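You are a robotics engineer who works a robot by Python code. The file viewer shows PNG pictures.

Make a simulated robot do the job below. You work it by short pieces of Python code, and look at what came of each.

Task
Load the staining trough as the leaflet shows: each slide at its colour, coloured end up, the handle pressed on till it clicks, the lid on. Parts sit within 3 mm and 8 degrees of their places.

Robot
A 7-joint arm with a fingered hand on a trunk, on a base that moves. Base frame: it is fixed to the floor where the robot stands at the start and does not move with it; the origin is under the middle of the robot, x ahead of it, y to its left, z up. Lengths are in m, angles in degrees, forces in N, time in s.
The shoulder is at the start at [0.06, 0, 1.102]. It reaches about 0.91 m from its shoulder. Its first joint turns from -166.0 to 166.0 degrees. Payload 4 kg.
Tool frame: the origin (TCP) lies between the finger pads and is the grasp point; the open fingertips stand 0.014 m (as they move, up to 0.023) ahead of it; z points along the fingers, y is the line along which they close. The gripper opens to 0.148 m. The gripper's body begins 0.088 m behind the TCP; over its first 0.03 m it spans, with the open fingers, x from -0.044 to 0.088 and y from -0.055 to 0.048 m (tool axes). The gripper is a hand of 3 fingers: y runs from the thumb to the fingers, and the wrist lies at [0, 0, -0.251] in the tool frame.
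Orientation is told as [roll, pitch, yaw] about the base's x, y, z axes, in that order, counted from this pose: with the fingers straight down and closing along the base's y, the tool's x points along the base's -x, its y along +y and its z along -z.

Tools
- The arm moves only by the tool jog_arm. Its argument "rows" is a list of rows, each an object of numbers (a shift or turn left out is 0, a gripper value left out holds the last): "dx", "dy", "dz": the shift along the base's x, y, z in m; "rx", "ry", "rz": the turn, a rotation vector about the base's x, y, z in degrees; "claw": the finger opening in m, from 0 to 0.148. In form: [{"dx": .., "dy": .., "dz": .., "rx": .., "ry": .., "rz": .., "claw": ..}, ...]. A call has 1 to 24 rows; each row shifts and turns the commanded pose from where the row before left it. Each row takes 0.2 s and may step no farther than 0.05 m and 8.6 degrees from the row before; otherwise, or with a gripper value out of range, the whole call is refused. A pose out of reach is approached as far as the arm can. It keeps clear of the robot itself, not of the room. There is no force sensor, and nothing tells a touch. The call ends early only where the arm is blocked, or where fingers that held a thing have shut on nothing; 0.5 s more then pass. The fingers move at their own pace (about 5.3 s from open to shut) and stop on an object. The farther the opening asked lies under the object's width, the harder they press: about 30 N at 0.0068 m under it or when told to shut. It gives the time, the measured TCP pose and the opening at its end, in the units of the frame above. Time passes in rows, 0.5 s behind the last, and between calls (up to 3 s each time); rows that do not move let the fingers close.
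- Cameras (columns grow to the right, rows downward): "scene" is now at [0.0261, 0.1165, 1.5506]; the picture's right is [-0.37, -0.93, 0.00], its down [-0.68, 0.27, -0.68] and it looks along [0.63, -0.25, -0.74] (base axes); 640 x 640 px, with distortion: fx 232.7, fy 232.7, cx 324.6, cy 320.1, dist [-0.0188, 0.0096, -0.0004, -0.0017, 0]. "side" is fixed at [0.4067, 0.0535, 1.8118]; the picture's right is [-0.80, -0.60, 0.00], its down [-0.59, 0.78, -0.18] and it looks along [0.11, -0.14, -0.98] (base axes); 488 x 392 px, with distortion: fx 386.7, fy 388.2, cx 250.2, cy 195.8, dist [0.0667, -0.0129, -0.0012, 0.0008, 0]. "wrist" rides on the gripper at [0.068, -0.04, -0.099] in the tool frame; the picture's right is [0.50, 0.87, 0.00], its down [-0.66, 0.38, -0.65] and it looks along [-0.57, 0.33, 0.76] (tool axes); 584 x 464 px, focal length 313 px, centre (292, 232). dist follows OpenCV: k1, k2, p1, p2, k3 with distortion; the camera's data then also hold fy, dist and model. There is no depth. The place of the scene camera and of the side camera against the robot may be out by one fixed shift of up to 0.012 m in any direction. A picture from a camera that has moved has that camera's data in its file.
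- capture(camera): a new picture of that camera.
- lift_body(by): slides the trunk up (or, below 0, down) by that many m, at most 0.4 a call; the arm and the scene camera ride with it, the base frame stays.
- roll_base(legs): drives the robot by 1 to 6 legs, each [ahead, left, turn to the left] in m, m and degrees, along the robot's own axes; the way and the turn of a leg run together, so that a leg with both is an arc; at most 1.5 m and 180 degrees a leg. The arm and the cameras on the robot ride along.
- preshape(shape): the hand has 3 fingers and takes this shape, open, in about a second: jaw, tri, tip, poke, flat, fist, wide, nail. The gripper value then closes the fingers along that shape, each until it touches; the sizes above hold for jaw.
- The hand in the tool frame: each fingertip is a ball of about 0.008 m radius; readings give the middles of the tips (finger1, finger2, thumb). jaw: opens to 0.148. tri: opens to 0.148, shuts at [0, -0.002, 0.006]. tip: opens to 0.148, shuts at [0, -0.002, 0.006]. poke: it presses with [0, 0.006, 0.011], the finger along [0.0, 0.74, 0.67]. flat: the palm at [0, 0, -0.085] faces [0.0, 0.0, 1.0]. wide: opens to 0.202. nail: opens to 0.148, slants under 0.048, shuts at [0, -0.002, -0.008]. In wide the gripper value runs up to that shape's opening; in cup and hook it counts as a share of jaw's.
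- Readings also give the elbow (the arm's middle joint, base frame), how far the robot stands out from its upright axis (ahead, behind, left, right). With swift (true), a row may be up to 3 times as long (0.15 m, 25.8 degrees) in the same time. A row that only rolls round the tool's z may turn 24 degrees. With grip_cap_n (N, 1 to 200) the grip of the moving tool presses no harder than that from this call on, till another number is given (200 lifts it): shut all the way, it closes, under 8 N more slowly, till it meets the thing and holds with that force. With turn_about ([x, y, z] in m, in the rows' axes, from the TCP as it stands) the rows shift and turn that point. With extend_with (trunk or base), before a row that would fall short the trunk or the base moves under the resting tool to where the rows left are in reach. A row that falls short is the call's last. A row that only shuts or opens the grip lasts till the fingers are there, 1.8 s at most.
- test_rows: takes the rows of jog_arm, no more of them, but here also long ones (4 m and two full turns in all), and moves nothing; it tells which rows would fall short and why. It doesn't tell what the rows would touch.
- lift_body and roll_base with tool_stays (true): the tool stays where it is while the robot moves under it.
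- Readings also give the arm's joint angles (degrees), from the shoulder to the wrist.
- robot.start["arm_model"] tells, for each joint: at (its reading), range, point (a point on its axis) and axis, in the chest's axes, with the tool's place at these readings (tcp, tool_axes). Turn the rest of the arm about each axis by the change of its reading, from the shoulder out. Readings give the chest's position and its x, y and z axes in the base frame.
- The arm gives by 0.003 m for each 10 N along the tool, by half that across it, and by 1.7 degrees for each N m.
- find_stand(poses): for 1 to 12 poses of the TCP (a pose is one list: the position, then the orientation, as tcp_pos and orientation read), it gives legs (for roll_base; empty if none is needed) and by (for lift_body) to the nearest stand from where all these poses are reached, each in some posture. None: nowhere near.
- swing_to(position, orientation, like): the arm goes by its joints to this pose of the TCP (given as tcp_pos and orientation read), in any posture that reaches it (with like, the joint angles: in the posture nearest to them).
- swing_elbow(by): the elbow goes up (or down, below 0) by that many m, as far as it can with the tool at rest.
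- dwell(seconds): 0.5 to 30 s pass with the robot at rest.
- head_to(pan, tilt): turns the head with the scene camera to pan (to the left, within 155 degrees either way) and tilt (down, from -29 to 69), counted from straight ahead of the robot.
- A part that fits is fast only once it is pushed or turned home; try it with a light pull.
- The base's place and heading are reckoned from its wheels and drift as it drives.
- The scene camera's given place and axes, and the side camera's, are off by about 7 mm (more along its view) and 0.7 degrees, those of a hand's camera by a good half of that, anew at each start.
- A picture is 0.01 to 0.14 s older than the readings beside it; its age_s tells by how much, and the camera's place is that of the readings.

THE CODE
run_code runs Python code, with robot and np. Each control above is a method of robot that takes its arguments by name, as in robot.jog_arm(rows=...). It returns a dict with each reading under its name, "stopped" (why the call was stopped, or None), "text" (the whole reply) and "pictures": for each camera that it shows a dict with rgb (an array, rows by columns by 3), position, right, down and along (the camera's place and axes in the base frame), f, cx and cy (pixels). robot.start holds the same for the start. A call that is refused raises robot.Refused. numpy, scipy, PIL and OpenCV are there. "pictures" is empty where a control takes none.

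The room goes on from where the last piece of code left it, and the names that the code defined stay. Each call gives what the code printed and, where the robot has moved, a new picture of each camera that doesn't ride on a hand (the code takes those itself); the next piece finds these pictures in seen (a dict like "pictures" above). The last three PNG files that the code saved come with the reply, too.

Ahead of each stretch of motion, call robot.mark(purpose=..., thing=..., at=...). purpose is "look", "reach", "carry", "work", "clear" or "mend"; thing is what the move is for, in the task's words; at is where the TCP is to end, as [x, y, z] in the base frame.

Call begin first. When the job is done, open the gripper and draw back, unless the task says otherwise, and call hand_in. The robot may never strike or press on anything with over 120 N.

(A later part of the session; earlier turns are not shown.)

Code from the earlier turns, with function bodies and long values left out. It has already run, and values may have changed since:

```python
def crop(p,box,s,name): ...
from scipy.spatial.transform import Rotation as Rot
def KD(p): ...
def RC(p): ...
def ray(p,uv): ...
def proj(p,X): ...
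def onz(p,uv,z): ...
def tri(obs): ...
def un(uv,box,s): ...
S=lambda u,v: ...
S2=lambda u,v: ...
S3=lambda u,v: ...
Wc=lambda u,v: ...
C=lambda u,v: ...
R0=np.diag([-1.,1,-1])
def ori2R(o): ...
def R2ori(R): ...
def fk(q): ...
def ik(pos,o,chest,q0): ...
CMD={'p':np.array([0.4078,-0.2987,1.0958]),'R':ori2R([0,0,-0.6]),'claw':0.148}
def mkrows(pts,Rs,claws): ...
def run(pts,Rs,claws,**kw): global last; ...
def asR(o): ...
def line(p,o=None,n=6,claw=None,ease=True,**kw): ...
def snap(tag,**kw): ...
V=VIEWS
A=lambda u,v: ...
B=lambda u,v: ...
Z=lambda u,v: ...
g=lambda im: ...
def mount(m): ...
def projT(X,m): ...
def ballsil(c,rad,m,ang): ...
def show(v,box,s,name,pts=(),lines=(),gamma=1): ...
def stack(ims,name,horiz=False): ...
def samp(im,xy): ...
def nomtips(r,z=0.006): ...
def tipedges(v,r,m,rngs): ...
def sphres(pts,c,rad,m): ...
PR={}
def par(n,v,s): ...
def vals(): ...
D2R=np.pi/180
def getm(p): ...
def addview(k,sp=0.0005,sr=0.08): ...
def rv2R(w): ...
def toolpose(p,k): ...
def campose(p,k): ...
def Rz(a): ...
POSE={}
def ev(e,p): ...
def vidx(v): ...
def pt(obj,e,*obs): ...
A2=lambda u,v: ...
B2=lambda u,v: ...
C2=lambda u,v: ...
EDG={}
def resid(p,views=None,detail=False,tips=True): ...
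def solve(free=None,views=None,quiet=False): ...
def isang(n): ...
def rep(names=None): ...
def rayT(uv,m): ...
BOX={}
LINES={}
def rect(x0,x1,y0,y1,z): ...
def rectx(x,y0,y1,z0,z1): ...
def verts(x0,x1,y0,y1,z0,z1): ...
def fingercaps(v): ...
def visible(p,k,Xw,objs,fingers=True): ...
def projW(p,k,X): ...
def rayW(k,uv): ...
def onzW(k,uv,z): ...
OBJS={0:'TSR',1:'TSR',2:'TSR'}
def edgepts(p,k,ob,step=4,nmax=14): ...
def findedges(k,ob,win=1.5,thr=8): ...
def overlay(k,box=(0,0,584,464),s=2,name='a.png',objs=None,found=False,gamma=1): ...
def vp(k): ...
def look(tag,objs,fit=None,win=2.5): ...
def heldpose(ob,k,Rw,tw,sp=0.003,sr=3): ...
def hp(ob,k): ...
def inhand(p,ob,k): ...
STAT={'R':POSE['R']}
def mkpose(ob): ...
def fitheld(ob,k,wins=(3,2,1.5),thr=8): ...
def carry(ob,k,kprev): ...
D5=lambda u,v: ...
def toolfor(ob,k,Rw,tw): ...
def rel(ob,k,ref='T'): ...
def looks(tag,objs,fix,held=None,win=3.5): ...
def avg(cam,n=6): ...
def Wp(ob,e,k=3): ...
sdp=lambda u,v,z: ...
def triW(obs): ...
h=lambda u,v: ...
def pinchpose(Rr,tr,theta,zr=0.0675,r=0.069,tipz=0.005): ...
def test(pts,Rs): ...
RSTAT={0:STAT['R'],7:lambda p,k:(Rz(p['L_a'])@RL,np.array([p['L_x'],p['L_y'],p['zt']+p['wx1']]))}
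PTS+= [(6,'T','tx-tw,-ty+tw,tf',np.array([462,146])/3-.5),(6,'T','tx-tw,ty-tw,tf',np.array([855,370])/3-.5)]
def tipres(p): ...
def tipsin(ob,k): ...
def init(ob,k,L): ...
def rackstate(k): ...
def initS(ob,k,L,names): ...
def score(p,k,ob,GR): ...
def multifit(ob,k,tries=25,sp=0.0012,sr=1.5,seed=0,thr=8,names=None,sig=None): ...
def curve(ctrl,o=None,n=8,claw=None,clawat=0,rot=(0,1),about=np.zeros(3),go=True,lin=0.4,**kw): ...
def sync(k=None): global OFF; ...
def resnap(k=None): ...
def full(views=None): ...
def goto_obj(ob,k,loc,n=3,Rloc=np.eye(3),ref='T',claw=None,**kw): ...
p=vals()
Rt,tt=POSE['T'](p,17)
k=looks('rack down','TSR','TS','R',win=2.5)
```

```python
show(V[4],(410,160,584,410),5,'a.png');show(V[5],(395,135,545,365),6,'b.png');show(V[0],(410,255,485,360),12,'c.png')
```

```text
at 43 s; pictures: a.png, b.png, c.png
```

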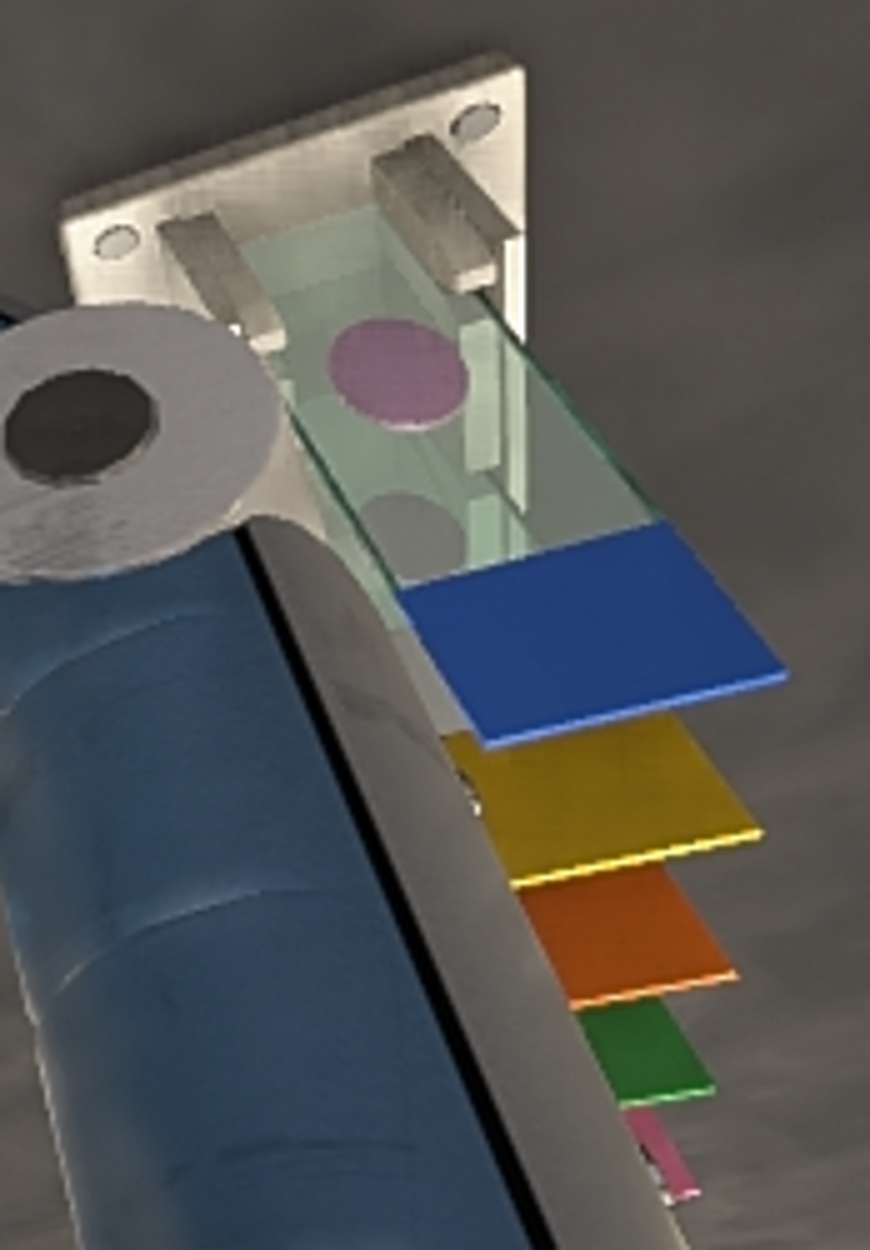

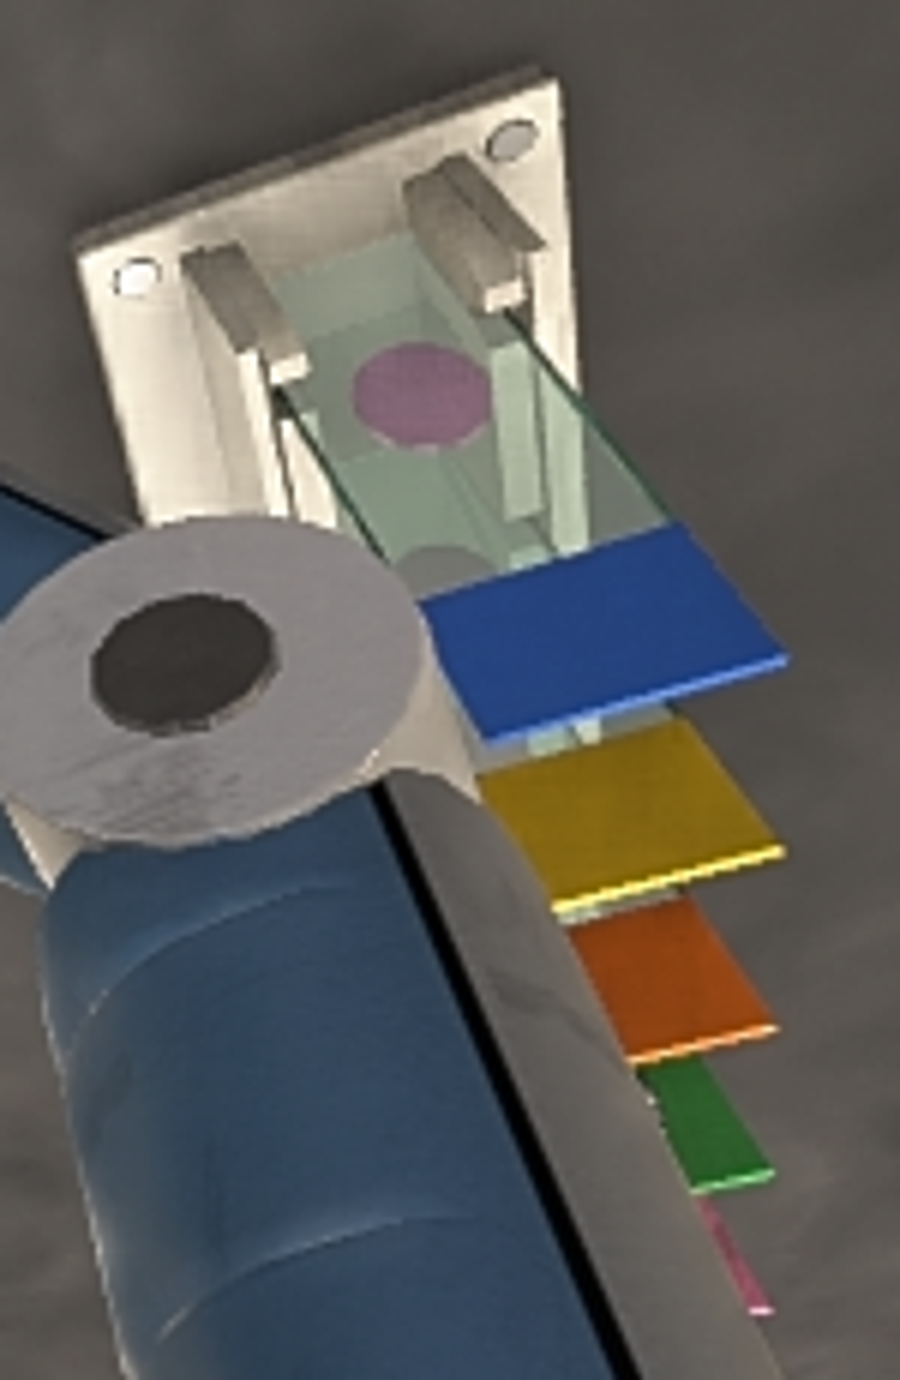

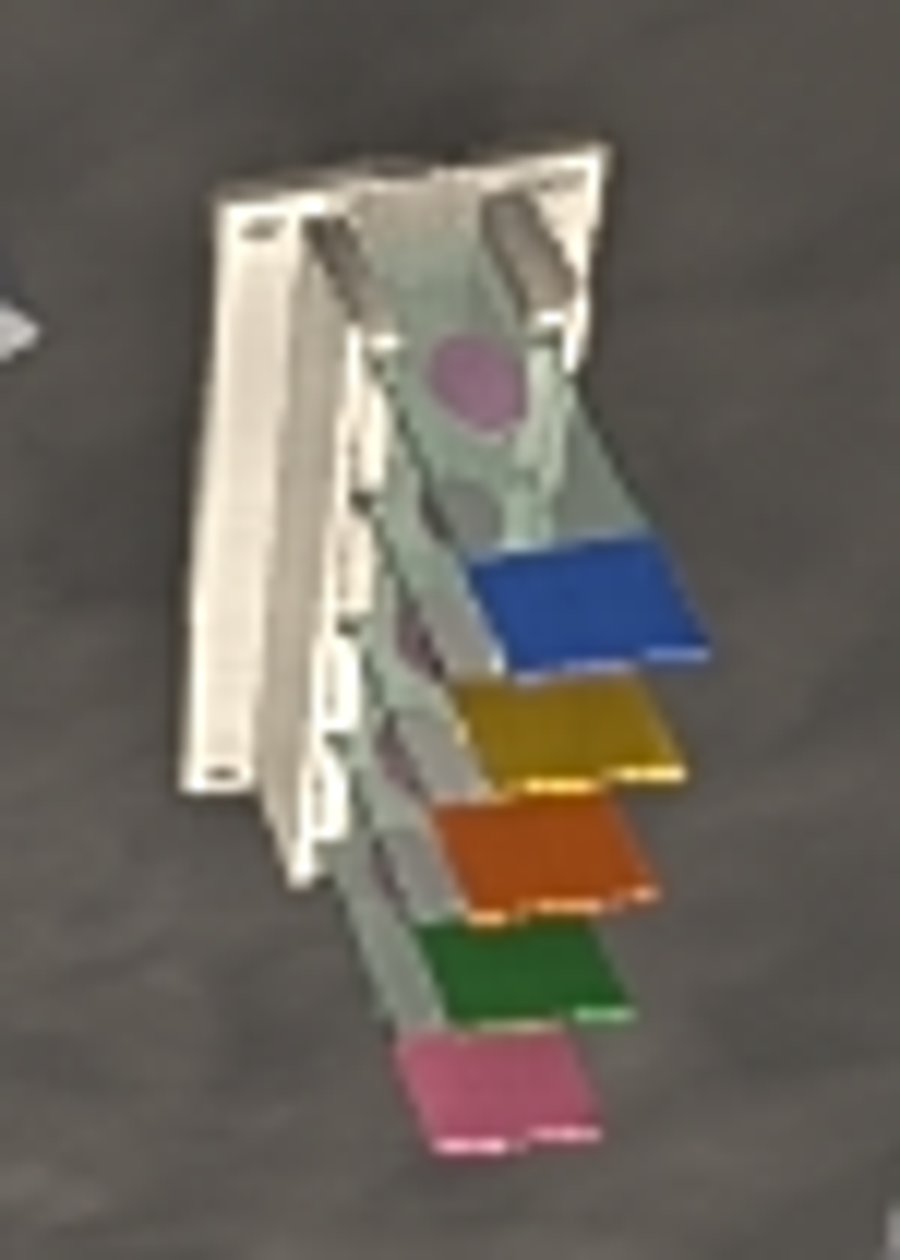

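```python
for n_,v,sg in [('K_x',.635,.01),('K_y',.170,.01),('K_a',-47*D2R,.05),('qx',.028,.003),('qy',.082,.005),('qz',.003,.001),('qp',.033,.003),('sw',.013,.0005),('st',.0006,.0002),('sl',.076,.001),('sb',.02,.003),('qw0',.0147,.001),('qw1',.017,.001),('qwy',.075,.003),('qh',.03,.005)]: par(n_,v,sg)
POSE['K']=lambda p,k:(Rz(p['K_a']),np.array([p['K_x'],p['K_y'],p['zt']]))
LINES['K']=rect('-qx','qx','-qy','qy','qz');BOX['K']=['-qx,qx,-qy,qy,0,qz','-qw1,-.0095,-qwy,qwy,0,qh','.0095,qw1,-qwy,qwy,0,qh']
SL='byogp'
def mkslide(i,c):
    def f(p,k):
        R,t=POSE['K'](p,k);return R@rv2R([p[c+'l_a'],0,p[c+'w_a']]),t+R@np.array([p[c+'dx'],(i-2)*p['qp']+p[c+'dy'],p['qz']])
    return f
for i,c in enumerate(SL):
    par(c+'l_a',0,2*D2R);par(c+'w_a',0,0.7*D2R);par(c+'dx',0,0.0006);par(c+'dy',0,0.0004)
    STAT[c]=mkslide(i,c);POSE[c]=mkpose(c)
    BOX[c]=['-sw,sw,-st,st,sl-sb,sl']
    LINES[c]=[('-sw,-st,sl','sw,-st,sl'),('-sw,st,sl','sw,st,sl'),('-sw,-st,sl-sb','sw,-st,sl-sb'),('-sw,0,sl-sb','-sw,0,sl'),('sw,-st,sl-sb','sw,-st,sl')]
E4=lambda u,v:(V[4],un((u,v),(410,160),5));E5=lambda u,v:(V[5],un((u,v),(395,135),6));E0=lambda u,v:(V[0],un((u,v),(410,255),12))
pt('K','-qx,-qy,qz',E4(525,65),E5(559,78),E0(609,151));pt('K','qx,-qy,qz',E4(59,222),E5(77,256),E0(216,206));pt('K','qx,qy,qz',E0(181,796),(V[1],h(933,620)),(V[8],h(829,94)))
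pt('K','qw1,qwy,qh',E0(288,888));pt('K','-qw1,-qwy,qh',E4(524,236),E5(549,246));pt('K','qw1,-qwy,qh',E5(237,352))
pt('b','-sw,0,sl',E4(792,676),E5(791,659),E0(712,655));pt('b','sw,0,sl',E4(486,746),E5(484,744),E0(511,678));pt('b','-sw,-st,sl-sb',E4(665,517),E5(678,520),E0(654,534));pt('b','sw,-st,sl-sb',E4(396,591),E0(462,562));pt('b','sw,-st,0',E4(206,257))
PTS.pop()
pt('y','-sw,0,sl',E4(765,833),E5(787,851),E0(688,773));pt('y','sw,0,sl',E0(496,792));pt('y','sw,-st,sl-sb',E0(447,686));pt('y','-sw,-st,sl-sb',E5(681,717))
pt('o','-sw,0,sl',E4(741,975),E5(779,1027),E0(659,895));pt('o','sw,0,sl',E0(470,918));pt('o','sw,-st,sl-sb',E0(428,808))
pt('g','-sw,0,sl',E4(718,1089),E5(777,1174),E0(634,1014));pt('g','sw,0,sl',E0(450,1028));pt('g','sw,-st,sl-sb',E0(411,926))
pt('p','-sw,0,sl',E4(701,1193),E5(775,1309),E0(603,1133));pt('p','sw,0,sl',E0(434,1148));pt('p','sw,-st,sl-sb',E0(391,1043))
KN=['K_x','K_y','K_a','qx','qy','qz','qp','sw','st','sl','sb','qw1','qwy','qh']
SN=lambda c:[c+s for s in('l_a','w_a','dx','dy')]
allS=sum([SN(c) for c in SL],[])
solve(KN+allS,[0,1,4,5,8]);rep(KN+allS)
for c in SL: print(c,Wp(c,'0,0,sl'))
for t,r_ in resid(vals(),[0,1,4,5,8],detail=True):
    if t[1] in 'Kbyogp' and np.abs(r_).max()>2: print(t,r_*0.4)
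```

```text
iters 8 rms 0.999 n 2360
K_x=638.5±0.4; K_y=171.9±0.6; K_a=-47.35°±0.12; qx=28.1±0.1; qy=82.1±0.4; qz=4.5±0.5; qp=34.0±0.6; sw=13.2±0.1; st=0.5±0.2; sl=77.4±0.4; sb=19.4±0.2; qw1=16.7±0.2; qwy=77.8±0.5; qh=27.6±0.6; bl_a=-0.96°±0.93; bw_a=0.18°±0.47; bdx=-0.0±0.2; bdy=0.0±0.4; yl_a=1.89°±0.63; yw_a=0.01°±0.66; ydx=-0.2±0.2; ydy=-0.0±0.4; ol_a=2.06°±0.57; ow_a=0.09°±0.67; odx=-0.3±0.2; ody=-0.1±0.4; gl_a=2.15°±0.76; gw_a=0.03°±0.68; gdx=-0.2±0.3; gdy=-0.0±0.4; pl_a=-0.44°±1.17; pw_a=0.07°±0.68; pdx=-0.3±0.3; pdy=0.0±0.4
b [0.5894 0.1267 0.8814]
y [0.6115 0.1473 0.8813]
o [0.6363 0.1702 0.8813]
g [0.6613 0.1932 0.8813]
p [0.6889 0.2187 0.8814]
(5, 'y', '-sw,-st,sl-sb') [ 0.8163 -0.0711]
at 43 s; pictures: none, as the robot has not moved
```

```python
def slidegrasp(c,k):
    p=vals();Rk,_=POSE['K'](p,k);return Wp(c,'0,0,sl-0.007',k)+Rk@[0,0.0029,0.006],ori2R([0,0,p['K_a']/D2R])
class Path:
    def __init__(s): s.save=dict(CMD);s.p=[];s.R=[];s.c=[]
    def add(s,pts,Rs,cl):
        s.p+=pts;s.R+=Rs;s.c+=cl;CMD['p']=pts[-1];CMD['R']=Rs[-1];return s
    def hold(s,n,claw=None): return s.add([CMD['p']]*n,[CMD['R']]*n,[claw]+[None]*(n-1))
    def steps(s,ds,claw=None): return s.add([CMD['p']+np.array(d) for d in ds],[CMD['R']]*len(ds),[claw]+[None]*(len(ds)-1))
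    def curve(s,*a,**k): return s.add(*curve(*a,go=False,**k))
    def go(s,**kw): CMD.update(s.save);return run(s.p,s.R,s.c,**kw)
G,RG=slidegrasp('b',5);print(G)
robot.mark(purpose='clear',thing='slide rack',at=(CMD['p']+[0,0,0.03]).tolist())
Path().hold(1,0.134).steps([[0,0,.004],[0,0,.016],[-0.002,0,.032]]).go()
robot.mark(purpose='reach',thing='blue slide',at=G.tolist())
curve([CMD['p']+[-0.04,0.01,0.04],G+[0.01,-0.02,0.08],G+[0,0,0.03]],RG,n=19,claw=0.024,lin=0.3)
for n_,v,sg in [('W_x',0,.001),('W_y',0,.001),('W_a',0,.01),('W_z',0.0095,.001)]: par(n_,v,sg)
def rackinT(p,k):
    R,t=POSE['T'](p,k);return R@Rz(p['W_a']),t+R@np.array([p['W_x'],p['W_y'],p['W_z']])
RSTAT[20]=rackinT
snap('above blue');k=len(V)-1;addview(k);OBJS[k]='TKRbyogp'
overlay(k,name='w.png')
```

```text
[0.5915 0.1286 0.8804]
t 45.3 stopped None | cmd [ 0.7438 -0.0871  0.9272] [  11.23   18.55 -161.18] | read [0.7431, -0.0886, 0.925] [11.2, 18.7, -161.2] open 0.1325
  tips [[0.065, 0.037, 0.0057], [-0.0644, 0.0379, 0.0061], [-0.0002, -0.0747, 0.0047]] q [-17.8, 28.1, -20.2, 114.0, 13.6, 18.6, 62.0] chest [0.1758, -0.0709, 1.1022]
t 49.6 stopped None | cmd [0.5915 0.1286 0.9104] [  0.     0.   -47.35] | read [0.5909, 0.1263, 0.9093] [0.0, -0.1, -47.2] open 0.0239
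  tips [[0.0174, 0.01, 0.0061], [-0.017, 0.0087, 0.0063], [-0.0006, -0.0201, 0.0055]] q [-19.7, 25.6, 12.1, 116.3, -8.5, 38.8, -6.1] chest [0.1762, -0.0708, 1.1022]
view 20 above blue [0.5152 0.1497 1.009 ] [0.2965 0.955  0.0003] [ 0.6259 -0.1941 -0.7553] noise 1.88
at 50 s; pictures: scene, side, w.png
```

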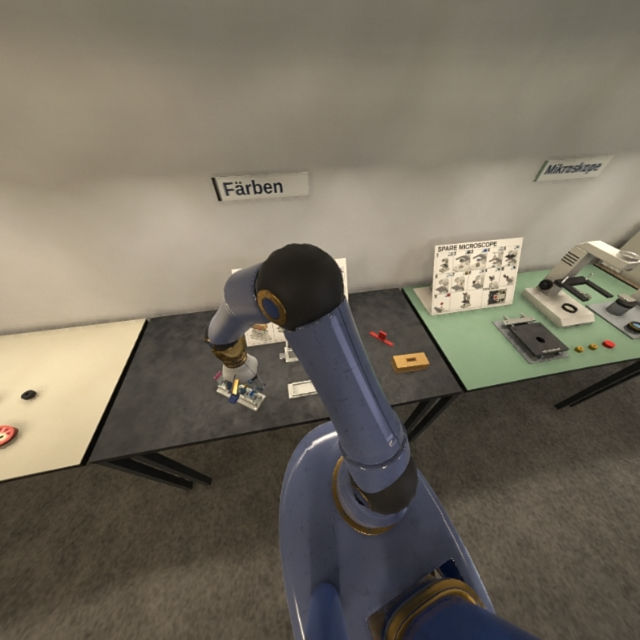

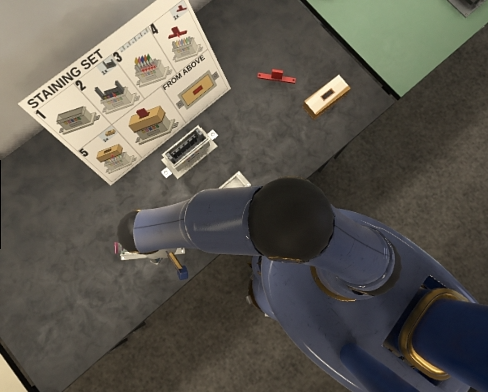

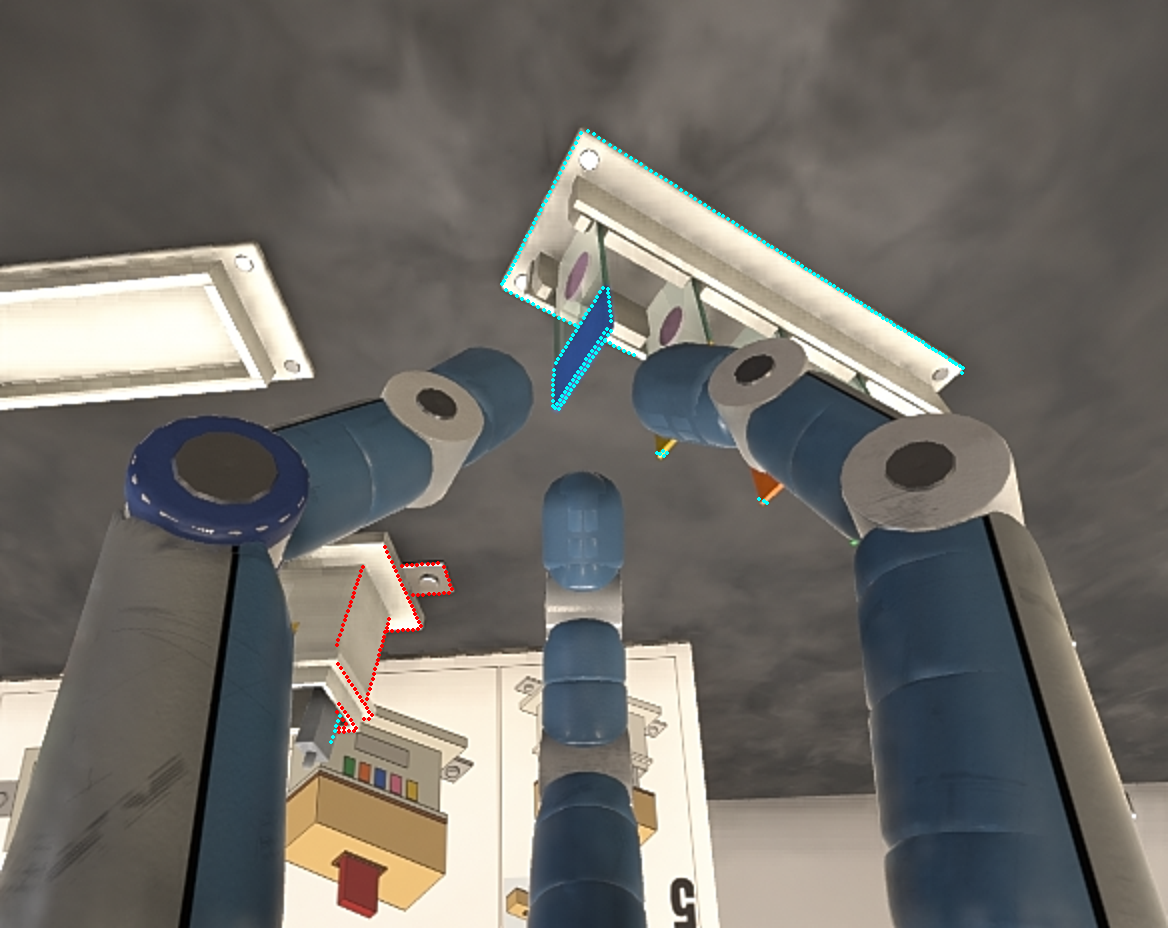

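```python
OBJS[20]='TSKRbyogp'
for k_ in (0,3,4,5): OBJS[k_]='TSRKbyogp'
LINES['K']+=[('-qw1,-qwy,qh','-qw1,qwy,qh')]
for w in (2,1.3):
    for o in 'TSKbyo': findedges(20,o,w)
    for k_ in (4,5):
        for o in 'Kbyog': findedges(k_,o,1.2)
    solve(KN+allS+vp(20),[0,1,4,5,8,20])
rep(KN+allS+vp(20))
for c in SL: print(c,Wp(c,'0,0,sl'))
print(toolpose(vals(),20)[1],slidegrasp('b',20)[0],CMD['p'])
overlay(20,(240,55,420,260),6,'a.png')
```

```text
iters 3 rms 0.994 n 2601
iters 3 rms 0.981 n 2598
K_x=638.4±0.2; K_y=171.9±0.2; K_a=-47.27°±0.04; qx=27.9±0.1; qy=82.2±0.2; qz=4.8±0.1; qp=34.0±0.2; sw=13.2±0.1; st=0.7±0.0; sl=76.7±0.1; sb=19.2±0.1; qw1=16.8±0.1; qwy=77.7±0.3; qh=27.6±0.2; bl_a=-1.30°±0.23; bw_a=-0.18°±0.17; bdx=-0.2±0.1; bdy=0.1±0.4; yl_a=1.39°±0.34; yw_a=0.41°±0.37; ydx=-0.4±0.1; ydy=-0.1±0.4; ol_a=1.62°±0.37; ow_a=-0.11°±0.60; odx=-0.3±0.1; ody=-0.1±0.4; gl_a=1.49°±0.49; gw_a=-0.00°±0.68; gdx=-0.3±0.2; gdy=-0.0±0.4; pl_a=-1.29°±0.67; pw_a=0.03°±0.68; pdx=-0.3±0.2; pdy=0.1±0.4; v20_0=-0.2±0.1; v20_1=0.2±0.2; v20_2=1.0±0.2; v20_3=0.11°±0.06; v20_4=0.04°±0.04; v20_5=-0.12°±0.02
b [0.5897 0.1273 0.881 ]
y [0.6117 0.1478 0.881 ]
o [0.6366 0.1707 0.881 ]
g [0.6617 0.1938 0.881 ]
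p [0.6895 0.2195 0.881 ]
[0.5906 0.1265 0.9107] [0.5917 0.1291 0.88  ] [0.5915 0.1286 0.9104]
at 50 s; pictures: a.png
```

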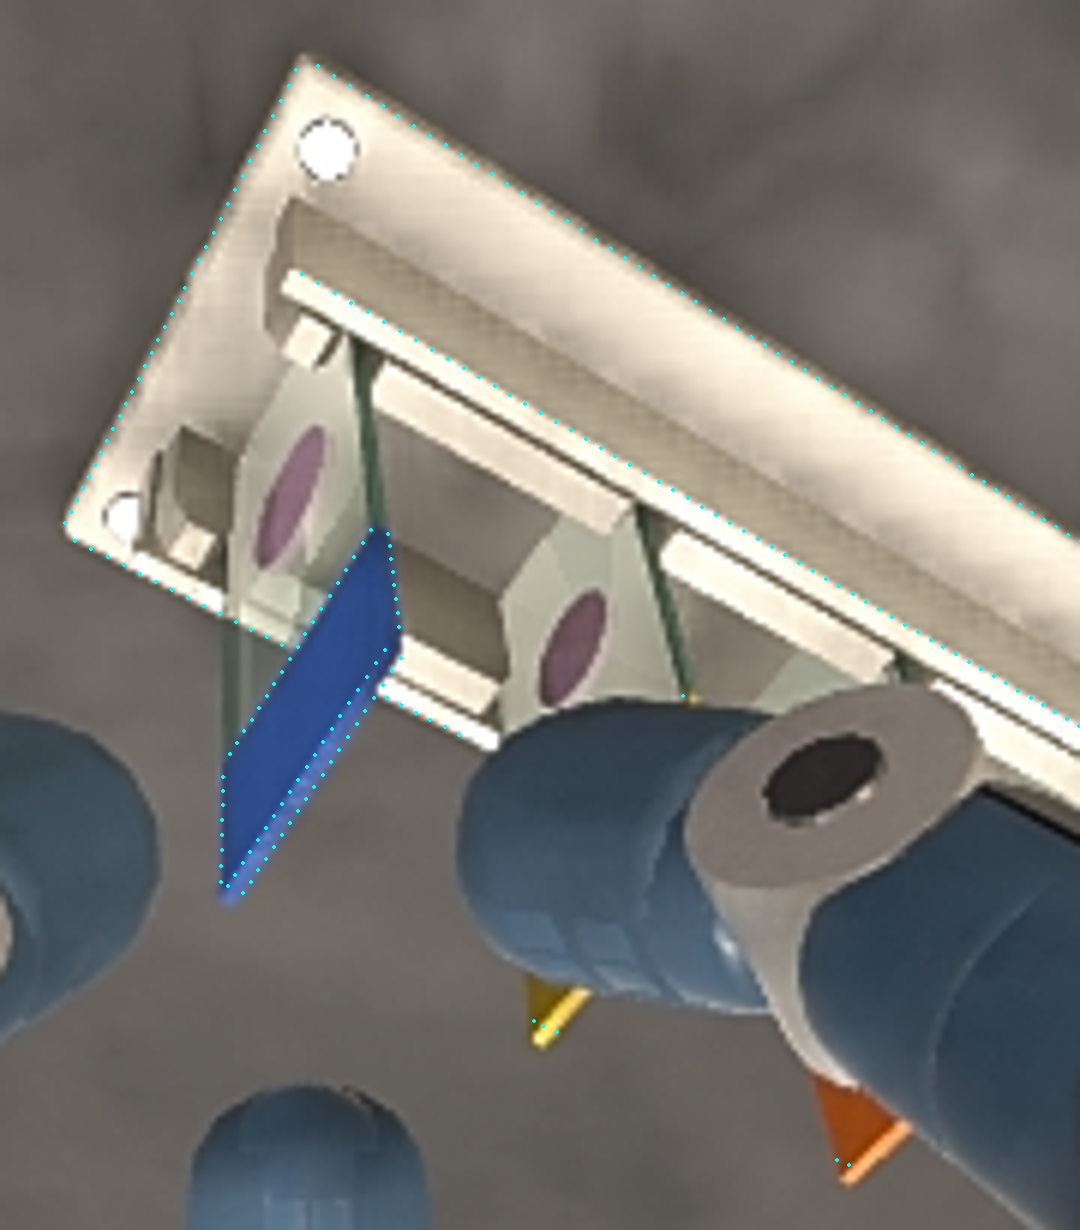

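```python
CMD['p']=CMD['p']+[-0.0005,-0.0018,0.0]
def slidegrasp(c,k):
    p=vals();Rk,_=POSE['K'](p,k);R,t=STAT[c](p,k);a=R@[0,0,p['sl']-0.007]+t;b=t+[0,0,p['sl']-0.007]
    return 0.35*a+0.65*b+Rk@[0,0.0029,0.006],ori2R([0,0,p['K_a']/D2R])
G,RG=slidegrasp('b',20)
line(G,RG,n=4)
k=looks('at blue','TSKRbyogp','TSK',win=2.5);tipsin('b',k)
overlay(k,(180,55,420,300),5,'w.png')
```

```text
t 50.8 stopped None | cmd [0.591  0.1284 0.88  ] [  0.     0.   -47.27] | read [0.5915, 0.128, 0.8787] [0.1, -0.1, -47.3] open 0.0239
  tips [[0.0174, 0.01, 0.0061], [-0.0176, 0.01, 0.0065], [-0.0006, -0.0201, 0.0055]] q [-20.8, 29.7, 11.0, 116.8, -9.9, 34.3, -4.6] chest [0.1761, -0.0707, 1.1022]
view 21 at blue [0.5153 0.1518 0.9789] [0.2979 0.9546 0.0005] [ 0.6269 -0.1952 -0.7543] noise 2.5
iters 3 rms 0.834 n 94
v21_0=-0.5±0.1; v21_1=0.4±0.1; v21_2=-0.1±0.2; v21_3=0.11°±0.06; v21_4=-0.01°±0.04; v21_5=-0.12°±0.02
tool [0.5907 0.1286 0.8793] [  0.1956  -0.0473 -47.4359] [42, 15, 31] err mm [-0.3203  0.1694 -0.6602]
tips in b [[-17.7, 11.8, 69.2], [17.3, 11.8, 68.9], [0.3, -18.3, 69.1]]
at 51 s; pictures: scene, side, w.png
```

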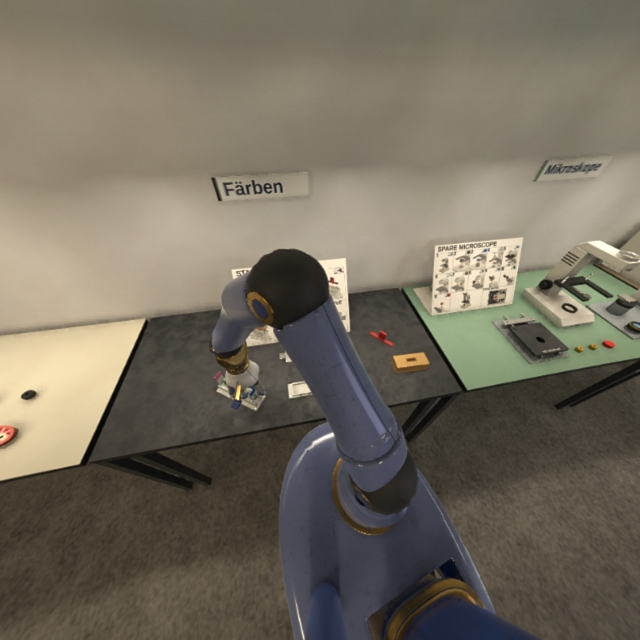

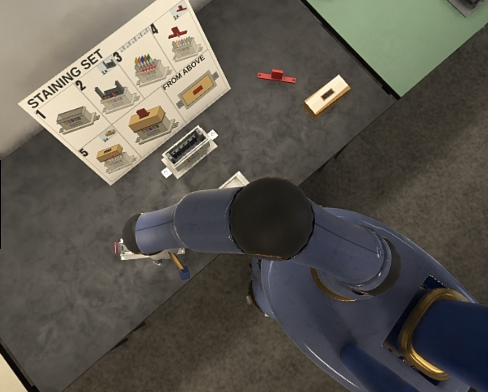

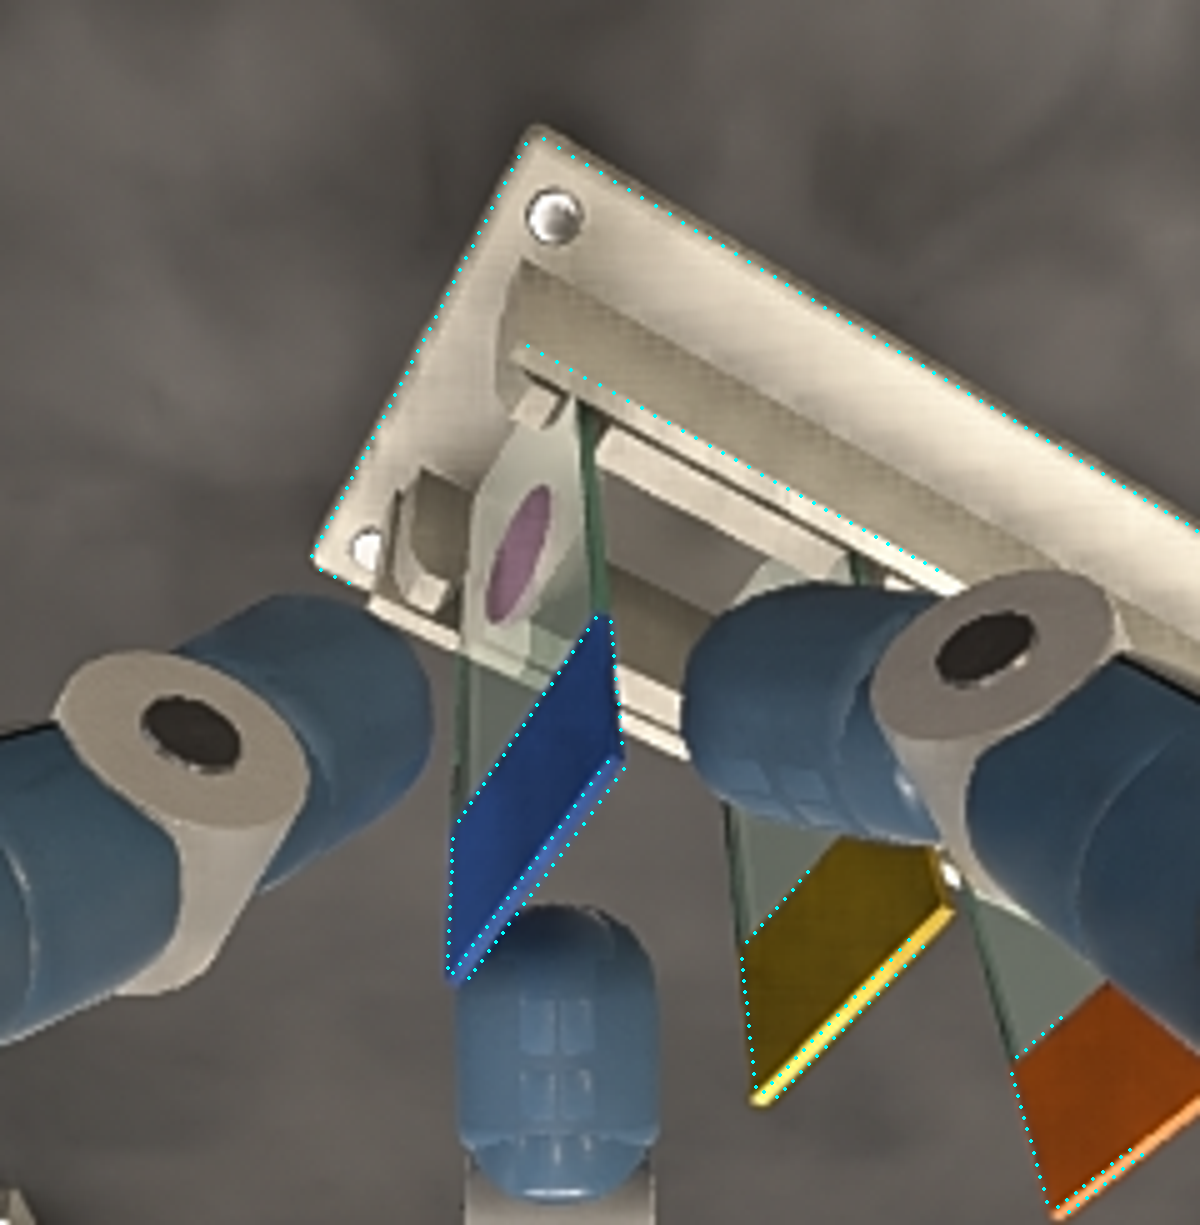

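```python
Path().hold(1,0.0).go(grip_cap_n=5)
k=looks('blue gripped','TSKRbyogp','TSK',win=2.5);tipsin('b',k)
overlay(k,(180,55,420,300),5,'w.png')
```

```text
t 52.3 stopped None | cmd [0.591  0.1284 0.88  ] [  0.     0.   -47.27] | read [0.5913, 0.1278, 0.8788] [0.1, -0.1, -47.3] open 0.0001
  tips [[0.0066, 0.0036, 0.0063], [-0.0068, 0.0037, 0.0061], [0.0, -0.0091, 0.0054]] q [-20.8, 29.7, 11.0, 116.8, -9.9, 34.2, -4.6] chest [0.176, -0.0708, 1.1022]
view 22 blue gripped [0.515  0.1516 0.9789] [0.2977 0.9546 0.0005] [ 0.6272 -0.1952 -0.7541] noise 1.11
iters 2 rms 0.871 n 85
v22_0=-0.5±0.1; v22_1=0.5±0.1; v22_2=-0.0±0.2; v22_3=0.12°±0.04; v22_4=-0.01°±0.04; v22_5=-0.13°±0.02
tool [0.5904 0.1285 0.8794] [  0.2045  -0.0523 -47.4418] [29, 15, 35] err mm [-0.5463  0.0855 -0.5752]
tips in b [[-7.0, 5.2, 69.0], [6.4, 5.3, 69.2], [-0.4, -7.5, 69.5]]
at 52 s; pictures: scene, side, w.png
```

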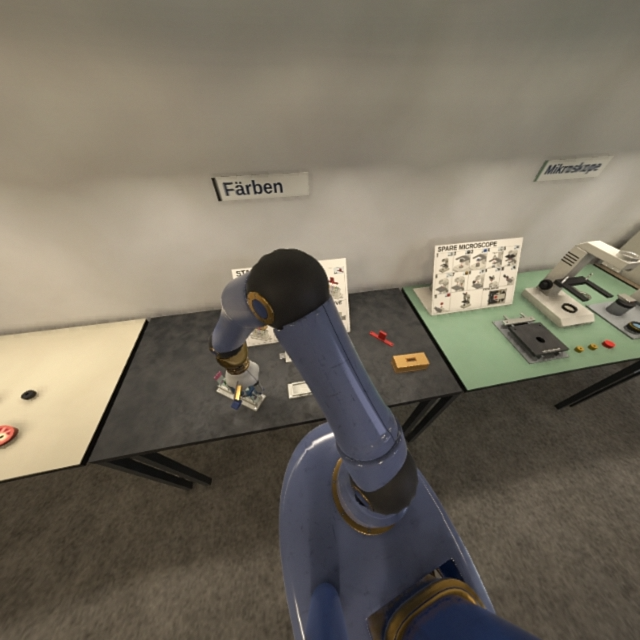

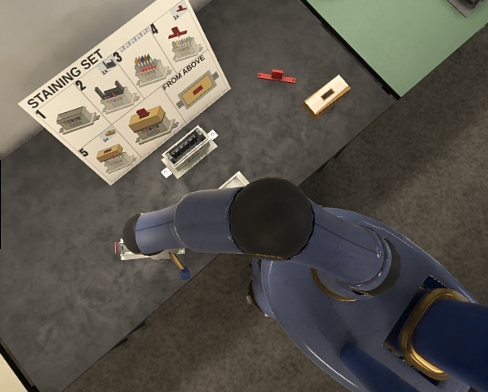

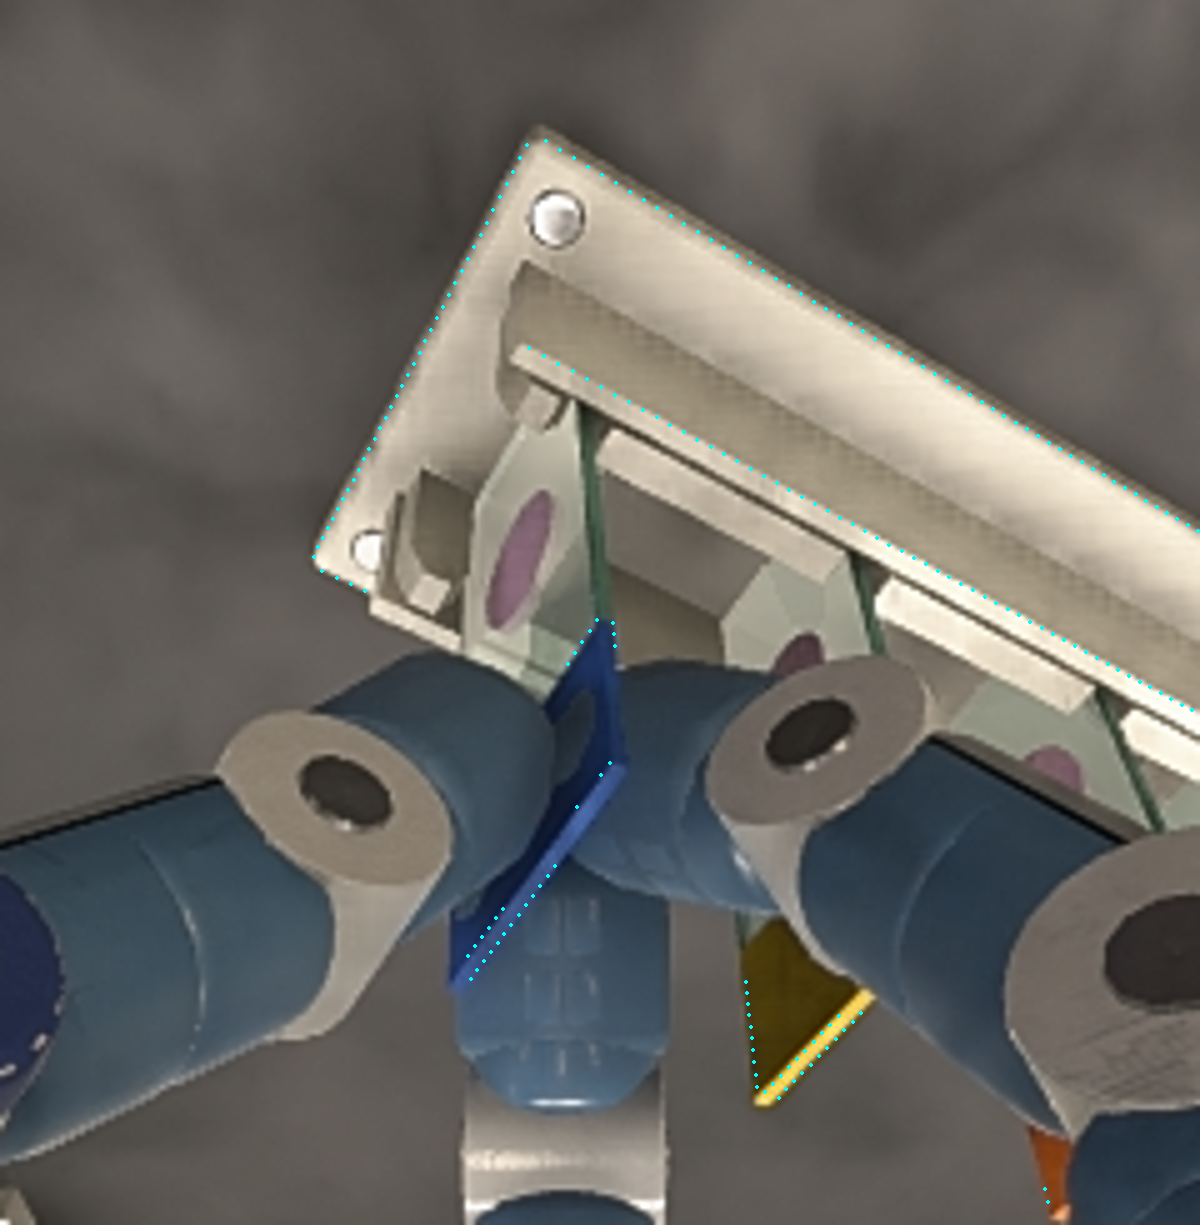

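```python
p=vals();Rb,tb=STAT['b'](p,22);heldpose('b',22,Rb,tb)
SLOT={'y':2,'p':1,'b':0,'o':-1,'g':-2}
robot.mark(purpose='carry',thing='blue slide',at=(Wp('T','0,0.002,0.088')).tolist())
Path().steps([[0,0,z] for z in (0.005,0.013,0.021,0.029,0.035)]).go()
k=looks('blue lifted','TSKRbyogp','TSK','b',win=2.5);tipsin('b',k)
stack([overlay(k,(230,70,350,270),6,None),show(V[k],(230,70,350,270),6,None)],'w.png',True)
```

```text
t 53.7 stopped None | cmd [0.591  0.1284 0.915 ] [  0.     0.   -47.27] | read [0.5886, 0.1278, 0.9146] [0.1, -0.1, -47.3] open 0.0003
  tips [[0.0066, 0.0036, 0.0063], [-0.0066, 0.0034, 0.0054], [0.0, -0.0091, 0.0054]] q [-19.8, 25.0, 12.3, 116.3, -8.3, 39.3, -5.9] chest [0.1759, -0.0707, 1.1022]
view 23 blue lifted [0.5138 0.1519 1.0136] [0.2972 0.9548 0.0012] [ 0.6266 -0.1941 -0.7549] noise 5.09
iters 1 rms 0.732 n 110
v23_0=0.1±0.1; v23_1=0.0±0.1; v23_2=0.3±0.1; v23_3=0.12°±0.04; v23_4=0.01°±0.05; v23_5=-0.13°±0.02
tool [0.589  0.1282 0.915 ] [  0.1848   0.0003 -47.424 ] [31, 25, 48] err mm [-1.9474 -0.2643  0.033 ]
tips in b [[-7.0, 5.2, 69.0], [6.2, 4.9, 69.9], [-0.4, -7.5, 69.5]]
at 54 s; pictures: scene, side, w.png
```

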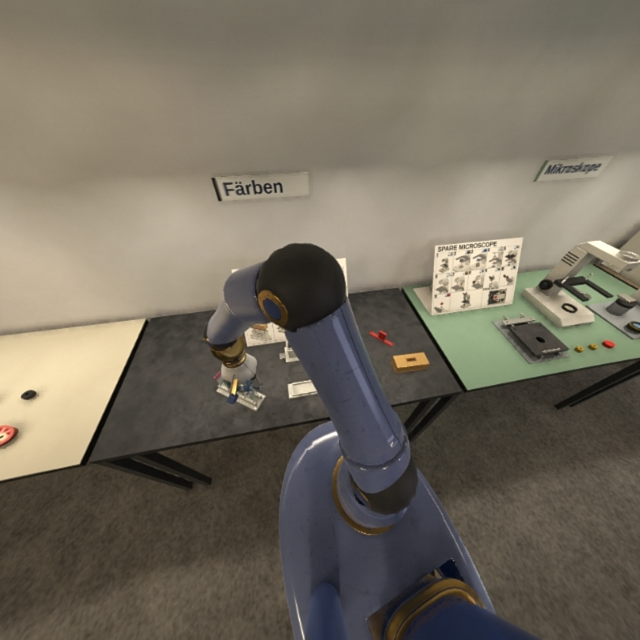

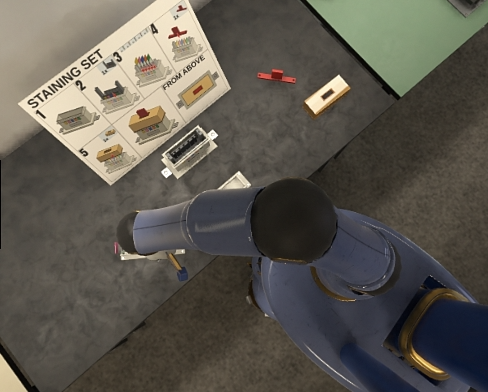

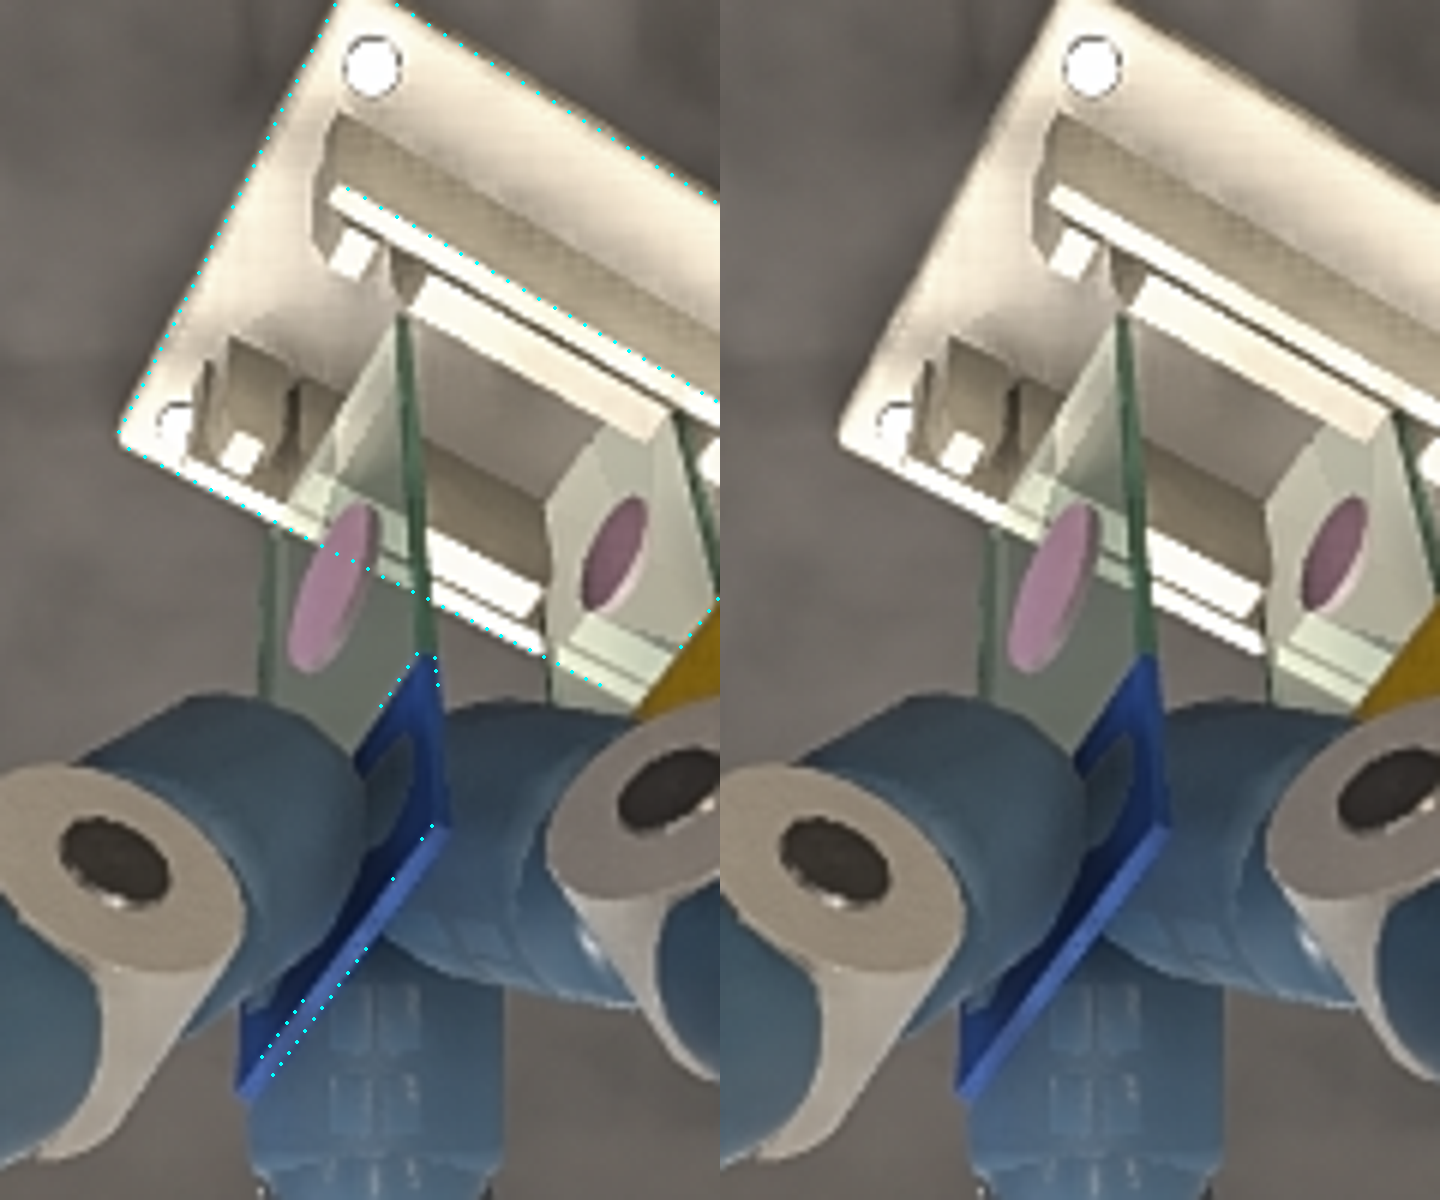

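```python
SE={'bn':'-sw,0,0','bf':'sw,0,0','tn':'-sw,0,sl','tf':'sw,0,sl','mn':'-sw,0,sl-sb'}
def fitslide(c,k,box,s,**pts):
    PTS[:]=[q for q in PTS if not(q[0]==k and q[1]==c)];EDG.pop((k,c),None)
    for nm,uv in pts.items(): PTS.append((k,c,SE[nm],un(uv,box,s)))
    for i,nm in enumerate(hp(c,k)): PR[nm][2]=[0.001,0.0015,0.0003,3*D2R,2*D2R,3*D2R][i]
    solve(hp(c,k),[k],quiet=True);rep(hp(c,k))
    print([(t[2],(r_*0.4).round(1).tolist()) for t,r_ in resid(vals(),[k],detail=True) if t[1]==c])
    R,t=inhand(vals(),c,k);print('in hand: bottom',t*1000,'top',(t+R@[0,0,PR['sl'][0]])*1000,'euler',Rot.from_matrix(R0@R).as_euler('xyz',degrees=True))
fitslide('b',23,(230,70),6,bn=(402,316),bf=(274,527),tn=(443,824),tf=(241,1094),mn=(427,655))
def overslot(c,k,z,n=12):
    p=vals();Rw,tw=rackinT(p,k);goal=tw+Rw@[0,SLOT[c]*p['pitch'],z-p['W_z']];Rh,th_=inhand(p,c,k);G,RG=toolfor(c,k,Rw,goal);a=CMD['p']+CMD['R']@th_
    return dict(ctrl=[np.r_[a[:2],0.93],np.r_[goal[:2]+[-0.015,0.01],0.935],goal],o=RG,n=n,about=th_,lin=0.25,rot=(0.05,0.9))
curve(**overslot('b',23,0.076))
k=looks('blue over slot','TRb','T','b')
stack([overlay(k,(130,20,440,300),4,None)],'a.png',True)
```

```text
hb23_0=-0.7±0.2; hb23_1=-0.2±0.1; hb23_2=0.1±0.3; hb23_3=-0.62°±0.20; hb23_4=0.17°±0.23; hb23_5=-0.01°±0.42
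[('-sw,0,0', [0.5, -0.9]), ('sw,0,0', [-0.7, 2.1]), ('-sw,0,sl', [-0.3, 0.1]), ('sw,0,sl', [0.1, 0.2]), ('-sw,0,sl-sb', [0.3, -0.4])]
in hand: bottom [-0.8907 -2.7276 75.2905] top [-1.1913 -1.5446 -1.4075] euler [-0.8836  0.2248  0.0164]
t 56.5 stopped None | cmd [ 0.7155 -0.0786  0.9508] [  0.88  -0.22 -12.19] | read [0.7149, -0.0784, 0.9504] [0.8, -0.4, -12.1] open 0.0003
  tips [[0.0066, 0.0036, 0.0063], [-0.0066, 0.0034, 0.0054], [0.0, -0.0091, 0.0054]] q [11.1, 30.7, 14.0, 98.7, -8.2, 51.0, -72.3] chest [0.176, -0.0708, 1.1022]
view 24 blue over slot [ 0.6382 -0.1045  1.0494] [-0.3059  0.952   0.0066] [ 0.6303  0.2077 -0.7481] noise 4.91
iters 3 rms 1.197 n 187
v24_0=-0.5±0.1; v24_1=0.7±0.1; v24_2=-0.5±0.1; v24_3=-0.01°±0.04; v24_4=0.11°±0.04; v24_5=-0.04°±0.03
tool [ 0.7141 -0.0781  0.9504] [  0.7154  -0.313  -12.1864] [181] err mm [-1.4855  0.5257 -0.4601]
at 56 s; pictures: scene, side, w.png, a.png
```

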